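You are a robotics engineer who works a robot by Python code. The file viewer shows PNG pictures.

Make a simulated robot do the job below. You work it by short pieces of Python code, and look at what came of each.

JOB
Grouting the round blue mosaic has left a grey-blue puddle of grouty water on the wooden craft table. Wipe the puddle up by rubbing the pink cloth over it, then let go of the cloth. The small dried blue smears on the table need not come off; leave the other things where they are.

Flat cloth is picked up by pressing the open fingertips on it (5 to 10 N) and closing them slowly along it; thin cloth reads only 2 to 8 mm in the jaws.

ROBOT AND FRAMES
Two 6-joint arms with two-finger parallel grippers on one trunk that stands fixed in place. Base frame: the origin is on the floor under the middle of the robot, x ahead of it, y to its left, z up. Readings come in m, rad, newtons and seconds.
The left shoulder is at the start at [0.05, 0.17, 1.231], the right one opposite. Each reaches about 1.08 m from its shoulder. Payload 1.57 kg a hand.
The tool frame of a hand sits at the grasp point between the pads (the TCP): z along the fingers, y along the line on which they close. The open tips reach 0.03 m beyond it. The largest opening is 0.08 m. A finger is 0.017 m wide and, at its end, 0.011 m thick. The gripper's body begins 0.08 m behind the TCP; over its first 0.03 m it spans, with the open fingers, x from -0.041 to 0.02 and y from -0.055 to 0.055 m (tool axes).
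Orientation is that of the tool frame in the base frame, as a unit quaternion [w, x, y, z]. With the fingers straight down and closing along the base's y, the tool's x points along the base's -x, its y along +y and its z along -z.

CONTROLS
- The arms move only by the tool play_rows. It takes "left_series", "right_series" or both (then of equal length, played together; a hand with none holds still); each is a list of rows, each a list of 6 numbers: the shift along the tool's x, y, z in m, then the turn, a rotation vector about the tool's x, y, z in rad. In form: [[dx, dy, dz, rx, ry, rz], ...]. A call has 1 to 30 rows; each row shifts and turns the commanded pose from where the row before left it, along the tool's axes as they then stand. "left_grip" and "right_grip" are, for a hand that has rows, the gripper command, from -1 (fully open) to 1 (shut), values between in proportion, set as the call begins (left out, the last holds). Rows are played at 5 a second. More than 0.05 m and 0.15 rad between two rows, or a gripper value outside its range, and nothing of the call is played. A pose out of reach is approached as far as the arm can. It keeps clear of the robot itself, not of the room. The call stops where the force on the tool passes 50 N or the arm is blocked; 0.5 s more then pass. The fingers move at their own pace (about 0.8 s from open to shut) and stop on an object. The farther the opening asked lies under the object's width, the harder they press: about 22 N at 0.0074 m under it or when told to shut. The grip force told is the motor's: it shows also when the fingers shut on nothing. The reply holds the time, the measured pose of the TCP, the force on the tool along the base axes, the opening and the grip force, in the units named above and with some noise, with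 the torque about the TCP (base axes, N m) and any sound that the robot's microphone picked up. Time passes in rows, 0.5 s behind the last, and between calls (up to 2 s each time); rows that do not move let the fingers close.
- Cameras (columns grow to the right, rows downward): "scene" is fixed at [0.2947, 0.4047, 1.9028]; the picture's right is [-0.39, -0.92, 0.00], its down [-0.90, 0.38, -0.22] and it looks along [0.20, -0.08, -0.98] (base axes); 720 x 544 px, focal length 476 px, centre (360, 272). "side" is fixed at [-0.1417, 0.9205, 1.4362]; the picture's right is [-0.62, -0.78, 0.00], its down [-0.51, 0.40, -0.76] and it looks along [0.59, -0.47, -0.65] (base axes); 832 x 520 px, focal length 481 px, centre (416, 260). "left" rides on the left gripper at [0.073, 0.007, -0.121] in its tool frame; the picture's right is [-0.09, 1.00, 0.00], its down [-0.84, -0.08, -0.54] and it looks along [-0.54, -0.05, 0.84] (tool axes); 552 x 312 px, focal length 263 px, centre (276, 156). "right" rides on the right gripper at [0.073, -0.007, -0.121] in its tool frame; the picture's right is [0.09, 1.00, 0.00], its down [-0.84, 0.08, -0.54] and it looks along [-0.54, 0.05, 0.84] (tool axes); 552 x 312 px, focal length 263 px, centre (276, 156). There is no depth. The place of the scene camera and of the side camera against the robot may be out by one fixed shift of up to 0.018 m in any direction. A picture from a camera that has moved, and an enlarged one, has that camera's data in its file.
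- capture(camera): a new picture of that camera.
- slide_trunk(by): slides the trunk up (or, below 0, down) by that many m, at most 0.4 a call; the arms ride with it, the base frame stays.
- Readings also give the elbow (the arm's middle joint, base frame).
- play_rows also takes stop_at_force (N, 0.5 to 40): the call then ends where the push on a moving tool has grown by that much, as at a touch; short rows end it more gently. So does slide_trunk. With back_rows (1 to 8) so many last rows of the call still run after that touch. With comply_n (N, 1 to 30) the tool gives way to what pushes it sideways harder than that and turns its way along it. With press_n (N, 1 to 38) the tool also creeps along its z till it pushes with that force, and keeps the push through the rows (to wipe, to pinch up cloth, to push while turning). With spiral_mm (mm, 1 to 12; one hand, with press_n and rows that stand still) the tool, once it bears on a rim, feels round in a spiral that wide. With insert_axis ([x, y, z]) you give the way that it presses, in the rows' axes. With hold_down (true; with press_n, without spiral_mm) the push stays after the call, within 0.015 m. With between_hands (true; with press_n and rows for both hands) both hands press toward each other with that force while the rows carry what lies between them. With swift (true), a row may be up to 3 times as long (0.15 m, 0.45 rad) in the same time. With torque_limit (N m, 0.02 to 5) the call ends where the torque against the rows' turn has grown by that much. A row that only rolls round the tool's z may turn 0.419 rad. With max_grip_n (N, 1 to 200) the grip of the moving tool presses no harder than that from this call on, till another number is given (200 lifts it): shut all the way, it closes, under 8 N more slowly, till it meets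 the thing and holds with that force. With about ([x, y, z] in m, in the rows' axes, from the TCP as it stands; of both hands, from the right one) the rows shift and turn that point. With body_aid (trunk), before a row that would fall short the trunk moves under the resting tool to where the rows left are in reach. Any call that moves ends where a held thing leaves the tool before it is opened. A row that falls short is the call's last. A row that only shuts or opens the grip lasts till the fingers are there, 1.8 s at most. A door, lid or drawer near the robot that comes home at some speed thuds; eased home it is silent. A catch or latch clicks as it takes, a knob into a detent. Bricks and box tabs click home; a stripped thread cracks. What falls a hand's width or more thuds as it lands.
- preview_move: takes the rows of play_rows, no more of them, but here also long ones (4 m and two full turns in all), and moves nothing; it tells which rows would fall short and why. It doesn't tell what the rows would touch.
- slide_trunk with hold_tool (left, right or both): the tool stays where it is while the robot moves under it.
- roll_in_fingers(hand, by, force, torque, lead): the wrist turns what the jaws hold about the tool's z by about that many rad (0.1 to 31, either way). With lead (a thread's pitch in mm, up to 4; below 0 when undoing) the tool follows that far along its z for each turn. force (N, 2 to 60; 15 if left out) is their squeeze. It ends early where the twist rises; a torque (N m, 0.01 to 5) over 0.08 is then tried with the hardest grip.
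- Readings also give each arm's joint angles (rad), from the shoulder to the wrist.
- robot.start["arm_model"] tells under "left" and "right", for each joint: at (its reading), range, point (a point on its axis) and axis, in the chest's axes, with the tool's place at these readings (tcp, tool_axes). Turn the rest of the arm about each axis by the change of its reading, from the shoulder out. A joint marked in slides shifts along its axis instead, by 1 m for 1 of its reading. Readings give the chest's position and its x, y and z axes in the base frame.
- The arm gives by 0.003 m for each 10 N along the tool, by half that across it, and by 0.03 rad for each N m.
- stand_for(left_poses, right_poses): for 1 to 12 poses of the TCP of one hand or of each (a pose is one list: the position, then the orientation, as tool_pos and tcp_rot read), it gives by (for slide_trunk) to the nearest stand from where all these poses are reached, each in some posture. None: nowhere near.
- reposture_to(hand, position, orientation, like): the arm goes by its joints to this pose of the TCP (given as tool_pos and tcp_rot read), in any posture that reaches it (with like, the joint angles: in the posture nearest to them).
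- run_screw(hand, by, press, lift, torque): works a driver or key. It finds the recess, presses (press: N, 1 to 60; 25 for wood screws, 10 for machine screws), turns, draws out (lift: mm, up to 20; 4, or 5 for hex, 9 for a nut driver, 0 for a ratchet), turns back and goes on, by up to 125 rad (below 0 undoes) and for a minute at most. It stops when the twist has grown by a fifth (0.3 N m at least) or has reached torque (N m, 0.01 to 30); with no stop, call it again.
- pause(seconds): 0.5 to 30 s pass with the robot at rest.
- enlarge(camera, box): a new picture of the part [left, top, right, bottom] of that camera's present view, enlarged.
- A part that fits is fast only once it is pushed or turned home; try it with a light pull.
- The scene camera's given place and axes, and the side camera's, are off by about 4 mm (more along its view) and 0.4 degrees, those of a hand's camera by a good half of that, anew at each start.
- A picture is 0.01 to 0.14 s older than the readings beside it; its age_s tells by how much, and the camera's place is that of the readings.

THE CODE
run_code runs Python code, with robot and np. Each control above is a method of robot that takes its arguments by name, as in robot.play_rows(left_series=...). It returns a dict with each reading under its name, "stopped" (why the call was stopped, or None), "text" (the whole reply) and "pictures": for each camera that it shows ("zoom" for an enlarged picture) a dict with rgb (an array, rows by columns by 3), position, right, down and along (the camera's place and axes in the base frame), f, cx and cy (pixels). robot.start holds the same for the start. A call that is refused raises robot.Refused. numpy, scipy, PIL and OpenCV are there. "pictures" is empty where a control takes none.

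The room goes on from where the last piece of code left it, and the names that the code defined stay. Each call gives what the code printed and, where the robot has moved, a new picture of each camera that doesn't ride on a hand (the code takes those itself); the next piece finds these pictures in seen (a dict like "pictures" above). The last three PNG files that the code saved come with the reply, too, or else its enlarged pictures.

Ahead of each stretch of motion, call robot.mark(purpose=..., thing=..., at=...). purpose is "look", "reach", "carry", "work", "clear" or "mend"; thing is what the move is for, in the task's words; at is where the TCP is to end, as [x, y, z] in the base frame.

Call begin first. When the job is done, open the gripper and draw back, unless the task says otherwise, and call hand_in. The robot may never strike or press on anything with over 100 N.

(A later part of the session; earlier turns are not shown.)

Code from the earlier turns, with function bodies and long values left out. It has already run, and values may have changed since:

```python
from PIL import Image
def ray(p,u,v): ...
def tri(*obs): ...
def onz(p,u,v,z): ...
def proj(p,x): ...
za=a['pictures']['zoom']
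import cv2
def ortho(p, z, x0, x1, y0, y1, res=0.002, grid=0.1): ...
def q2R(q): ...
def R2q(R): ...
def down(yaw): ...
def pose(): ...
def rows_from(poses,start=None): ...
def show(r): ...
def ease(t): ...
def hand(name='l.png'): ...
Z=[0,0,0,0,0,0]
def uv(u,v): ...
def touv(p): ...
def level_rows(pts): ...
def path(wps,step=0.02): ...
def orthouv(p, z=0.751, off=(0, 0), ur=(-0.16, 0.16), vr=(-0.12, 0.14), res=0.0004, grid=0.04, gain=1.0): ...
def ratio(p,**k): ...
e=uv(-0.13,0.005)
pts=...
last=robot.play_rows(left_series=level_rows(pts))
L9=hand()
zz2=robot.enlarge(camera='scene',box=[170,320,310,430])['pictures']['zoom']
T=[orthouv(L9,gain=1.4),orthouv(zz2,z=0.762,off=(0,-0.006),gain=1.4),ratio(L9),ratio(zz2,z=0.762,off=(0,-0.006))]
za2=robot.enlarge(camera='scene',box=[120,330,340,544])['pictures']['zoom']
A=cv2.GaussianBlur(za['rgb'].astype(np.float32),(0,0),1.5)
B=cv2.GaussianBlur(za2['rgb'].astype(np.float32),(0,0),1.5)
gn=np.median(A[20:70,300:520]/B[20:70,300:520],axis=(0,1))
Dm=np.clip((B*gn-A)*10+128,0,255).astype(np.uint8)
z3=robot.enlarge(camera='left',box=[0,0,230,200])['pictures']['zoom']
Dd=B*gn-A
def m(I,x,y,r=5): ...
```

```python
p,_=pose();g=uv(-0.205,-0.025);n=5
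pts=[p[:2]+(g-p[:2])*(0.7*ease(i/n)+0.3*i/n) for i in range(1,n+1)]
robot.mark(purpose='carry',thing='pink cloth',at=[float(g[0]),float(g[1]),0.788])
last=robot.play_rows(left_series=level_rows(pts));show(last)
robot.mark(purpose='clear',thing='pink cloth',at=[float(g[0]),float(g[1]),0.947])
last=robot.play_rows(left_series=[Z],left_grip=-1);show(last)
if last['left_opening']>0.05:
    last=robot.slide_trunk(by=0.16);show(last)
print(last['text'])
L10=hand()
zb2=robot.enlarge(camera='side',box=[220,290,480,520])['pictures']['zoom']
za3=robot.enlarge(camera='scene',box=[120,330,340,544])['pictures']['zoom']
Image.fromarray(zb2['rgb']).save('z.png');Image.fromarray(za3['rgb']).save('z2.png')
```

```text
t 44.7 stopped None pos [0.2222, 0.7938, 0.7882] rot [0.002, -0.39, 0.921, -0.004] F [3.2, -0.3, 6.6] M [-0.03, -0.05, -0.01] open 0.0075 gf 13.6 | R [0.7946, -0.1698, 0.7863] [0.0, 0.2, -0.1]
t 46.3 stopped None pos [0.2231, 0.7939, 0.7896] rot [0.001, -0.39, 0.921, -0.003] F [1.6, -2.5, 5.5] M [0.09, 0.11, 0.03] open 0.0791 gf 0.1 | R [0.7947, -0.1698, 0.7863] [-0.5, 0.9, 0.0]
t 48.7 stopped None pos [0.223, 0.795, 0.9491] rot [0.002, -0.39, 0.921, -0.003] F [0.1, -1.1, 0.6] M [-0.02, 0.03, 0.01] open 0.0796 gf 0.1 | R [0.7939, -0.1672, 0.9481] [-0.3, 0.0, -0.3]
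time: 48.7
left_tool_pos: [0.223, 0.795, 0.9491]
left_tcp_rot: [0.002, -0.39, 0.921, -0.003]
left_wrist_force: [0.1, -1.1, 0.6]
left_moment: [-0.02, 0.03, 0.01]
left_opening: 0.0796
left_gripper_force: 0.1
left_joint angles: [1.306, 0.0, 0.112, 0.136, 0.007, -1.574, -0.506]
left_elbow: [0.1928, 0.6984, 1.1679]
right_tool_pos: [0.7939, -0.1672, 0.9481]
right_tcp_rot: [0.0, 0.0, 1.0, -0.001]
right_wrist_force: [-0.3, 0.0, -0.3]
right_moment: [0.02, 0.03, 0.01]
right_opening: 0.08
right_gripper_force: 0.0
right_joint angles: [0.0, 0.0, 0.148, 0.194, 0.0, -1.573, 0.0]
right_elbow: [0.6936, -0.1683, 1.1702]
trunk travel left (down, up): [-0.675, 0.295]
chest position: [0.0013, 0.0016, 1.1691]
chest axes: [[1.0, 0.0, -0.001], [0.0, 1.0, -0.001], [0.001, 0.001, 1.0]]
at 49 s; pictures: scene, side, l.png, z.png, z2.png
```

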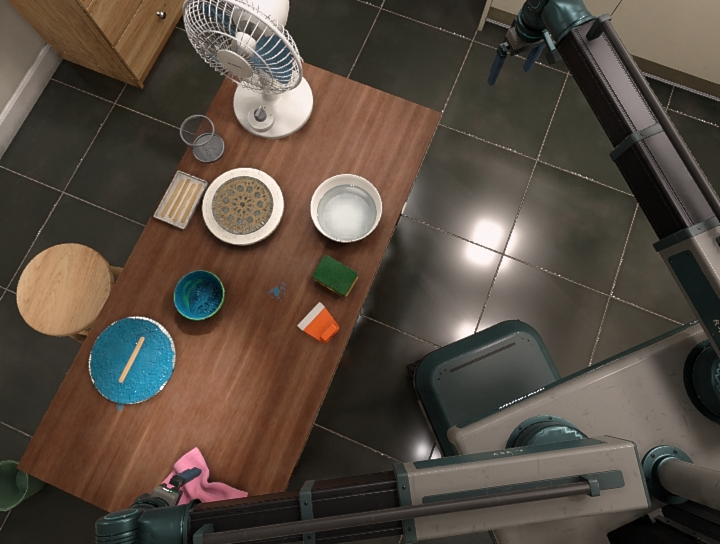

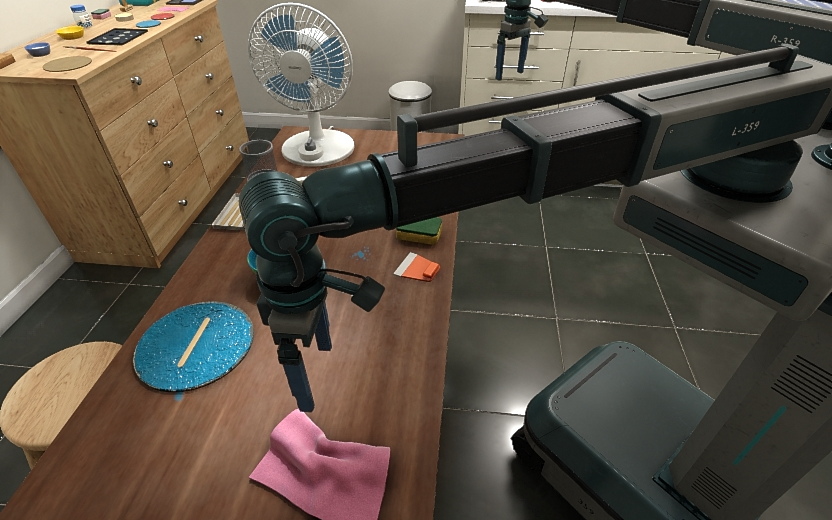

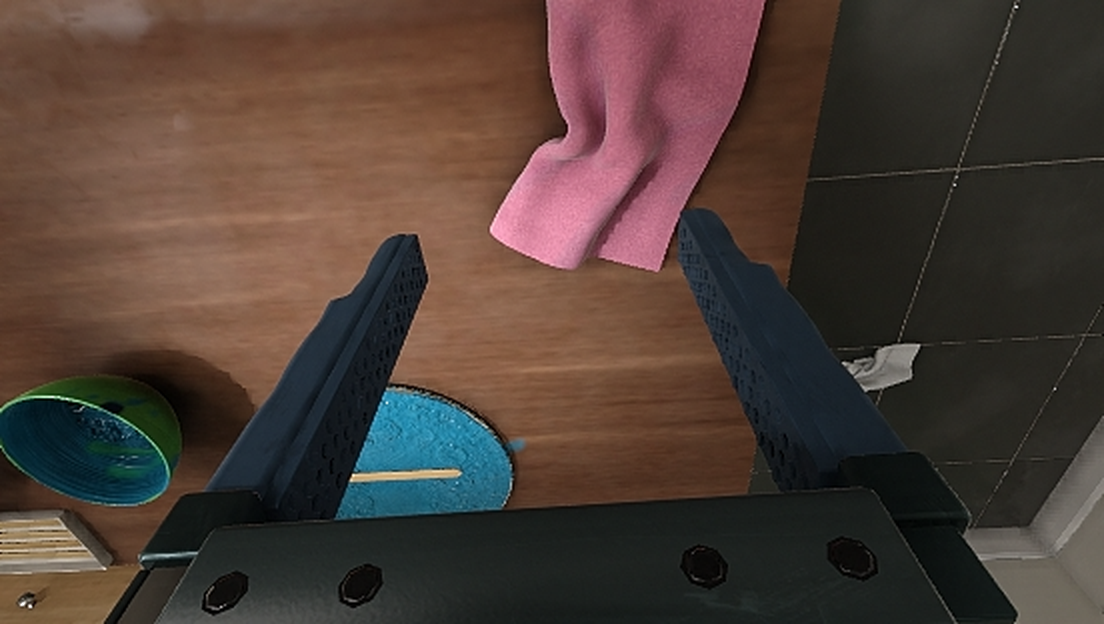

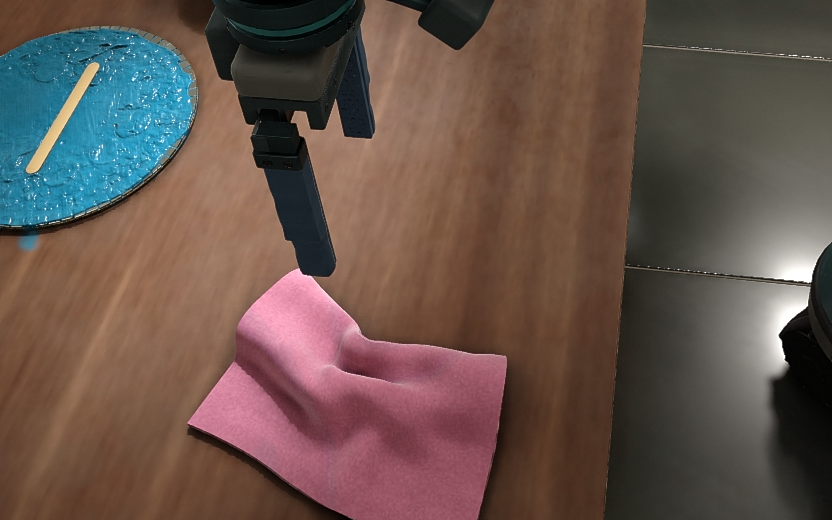

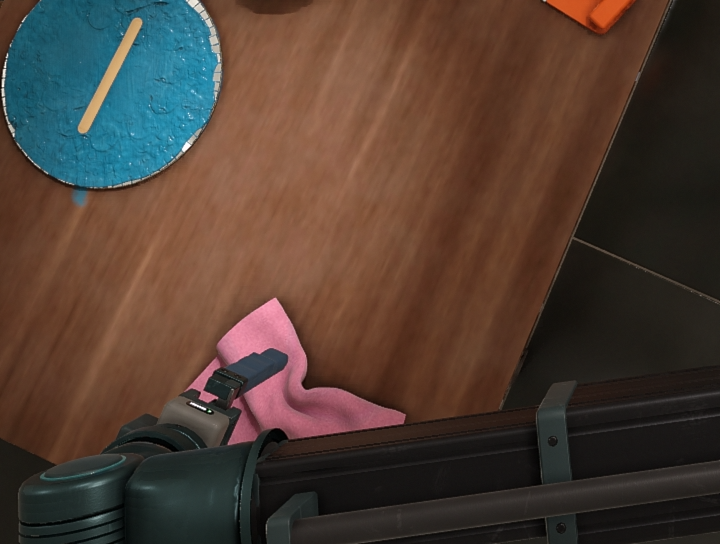

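Request:
hand_in()

```text
Handed in.
```

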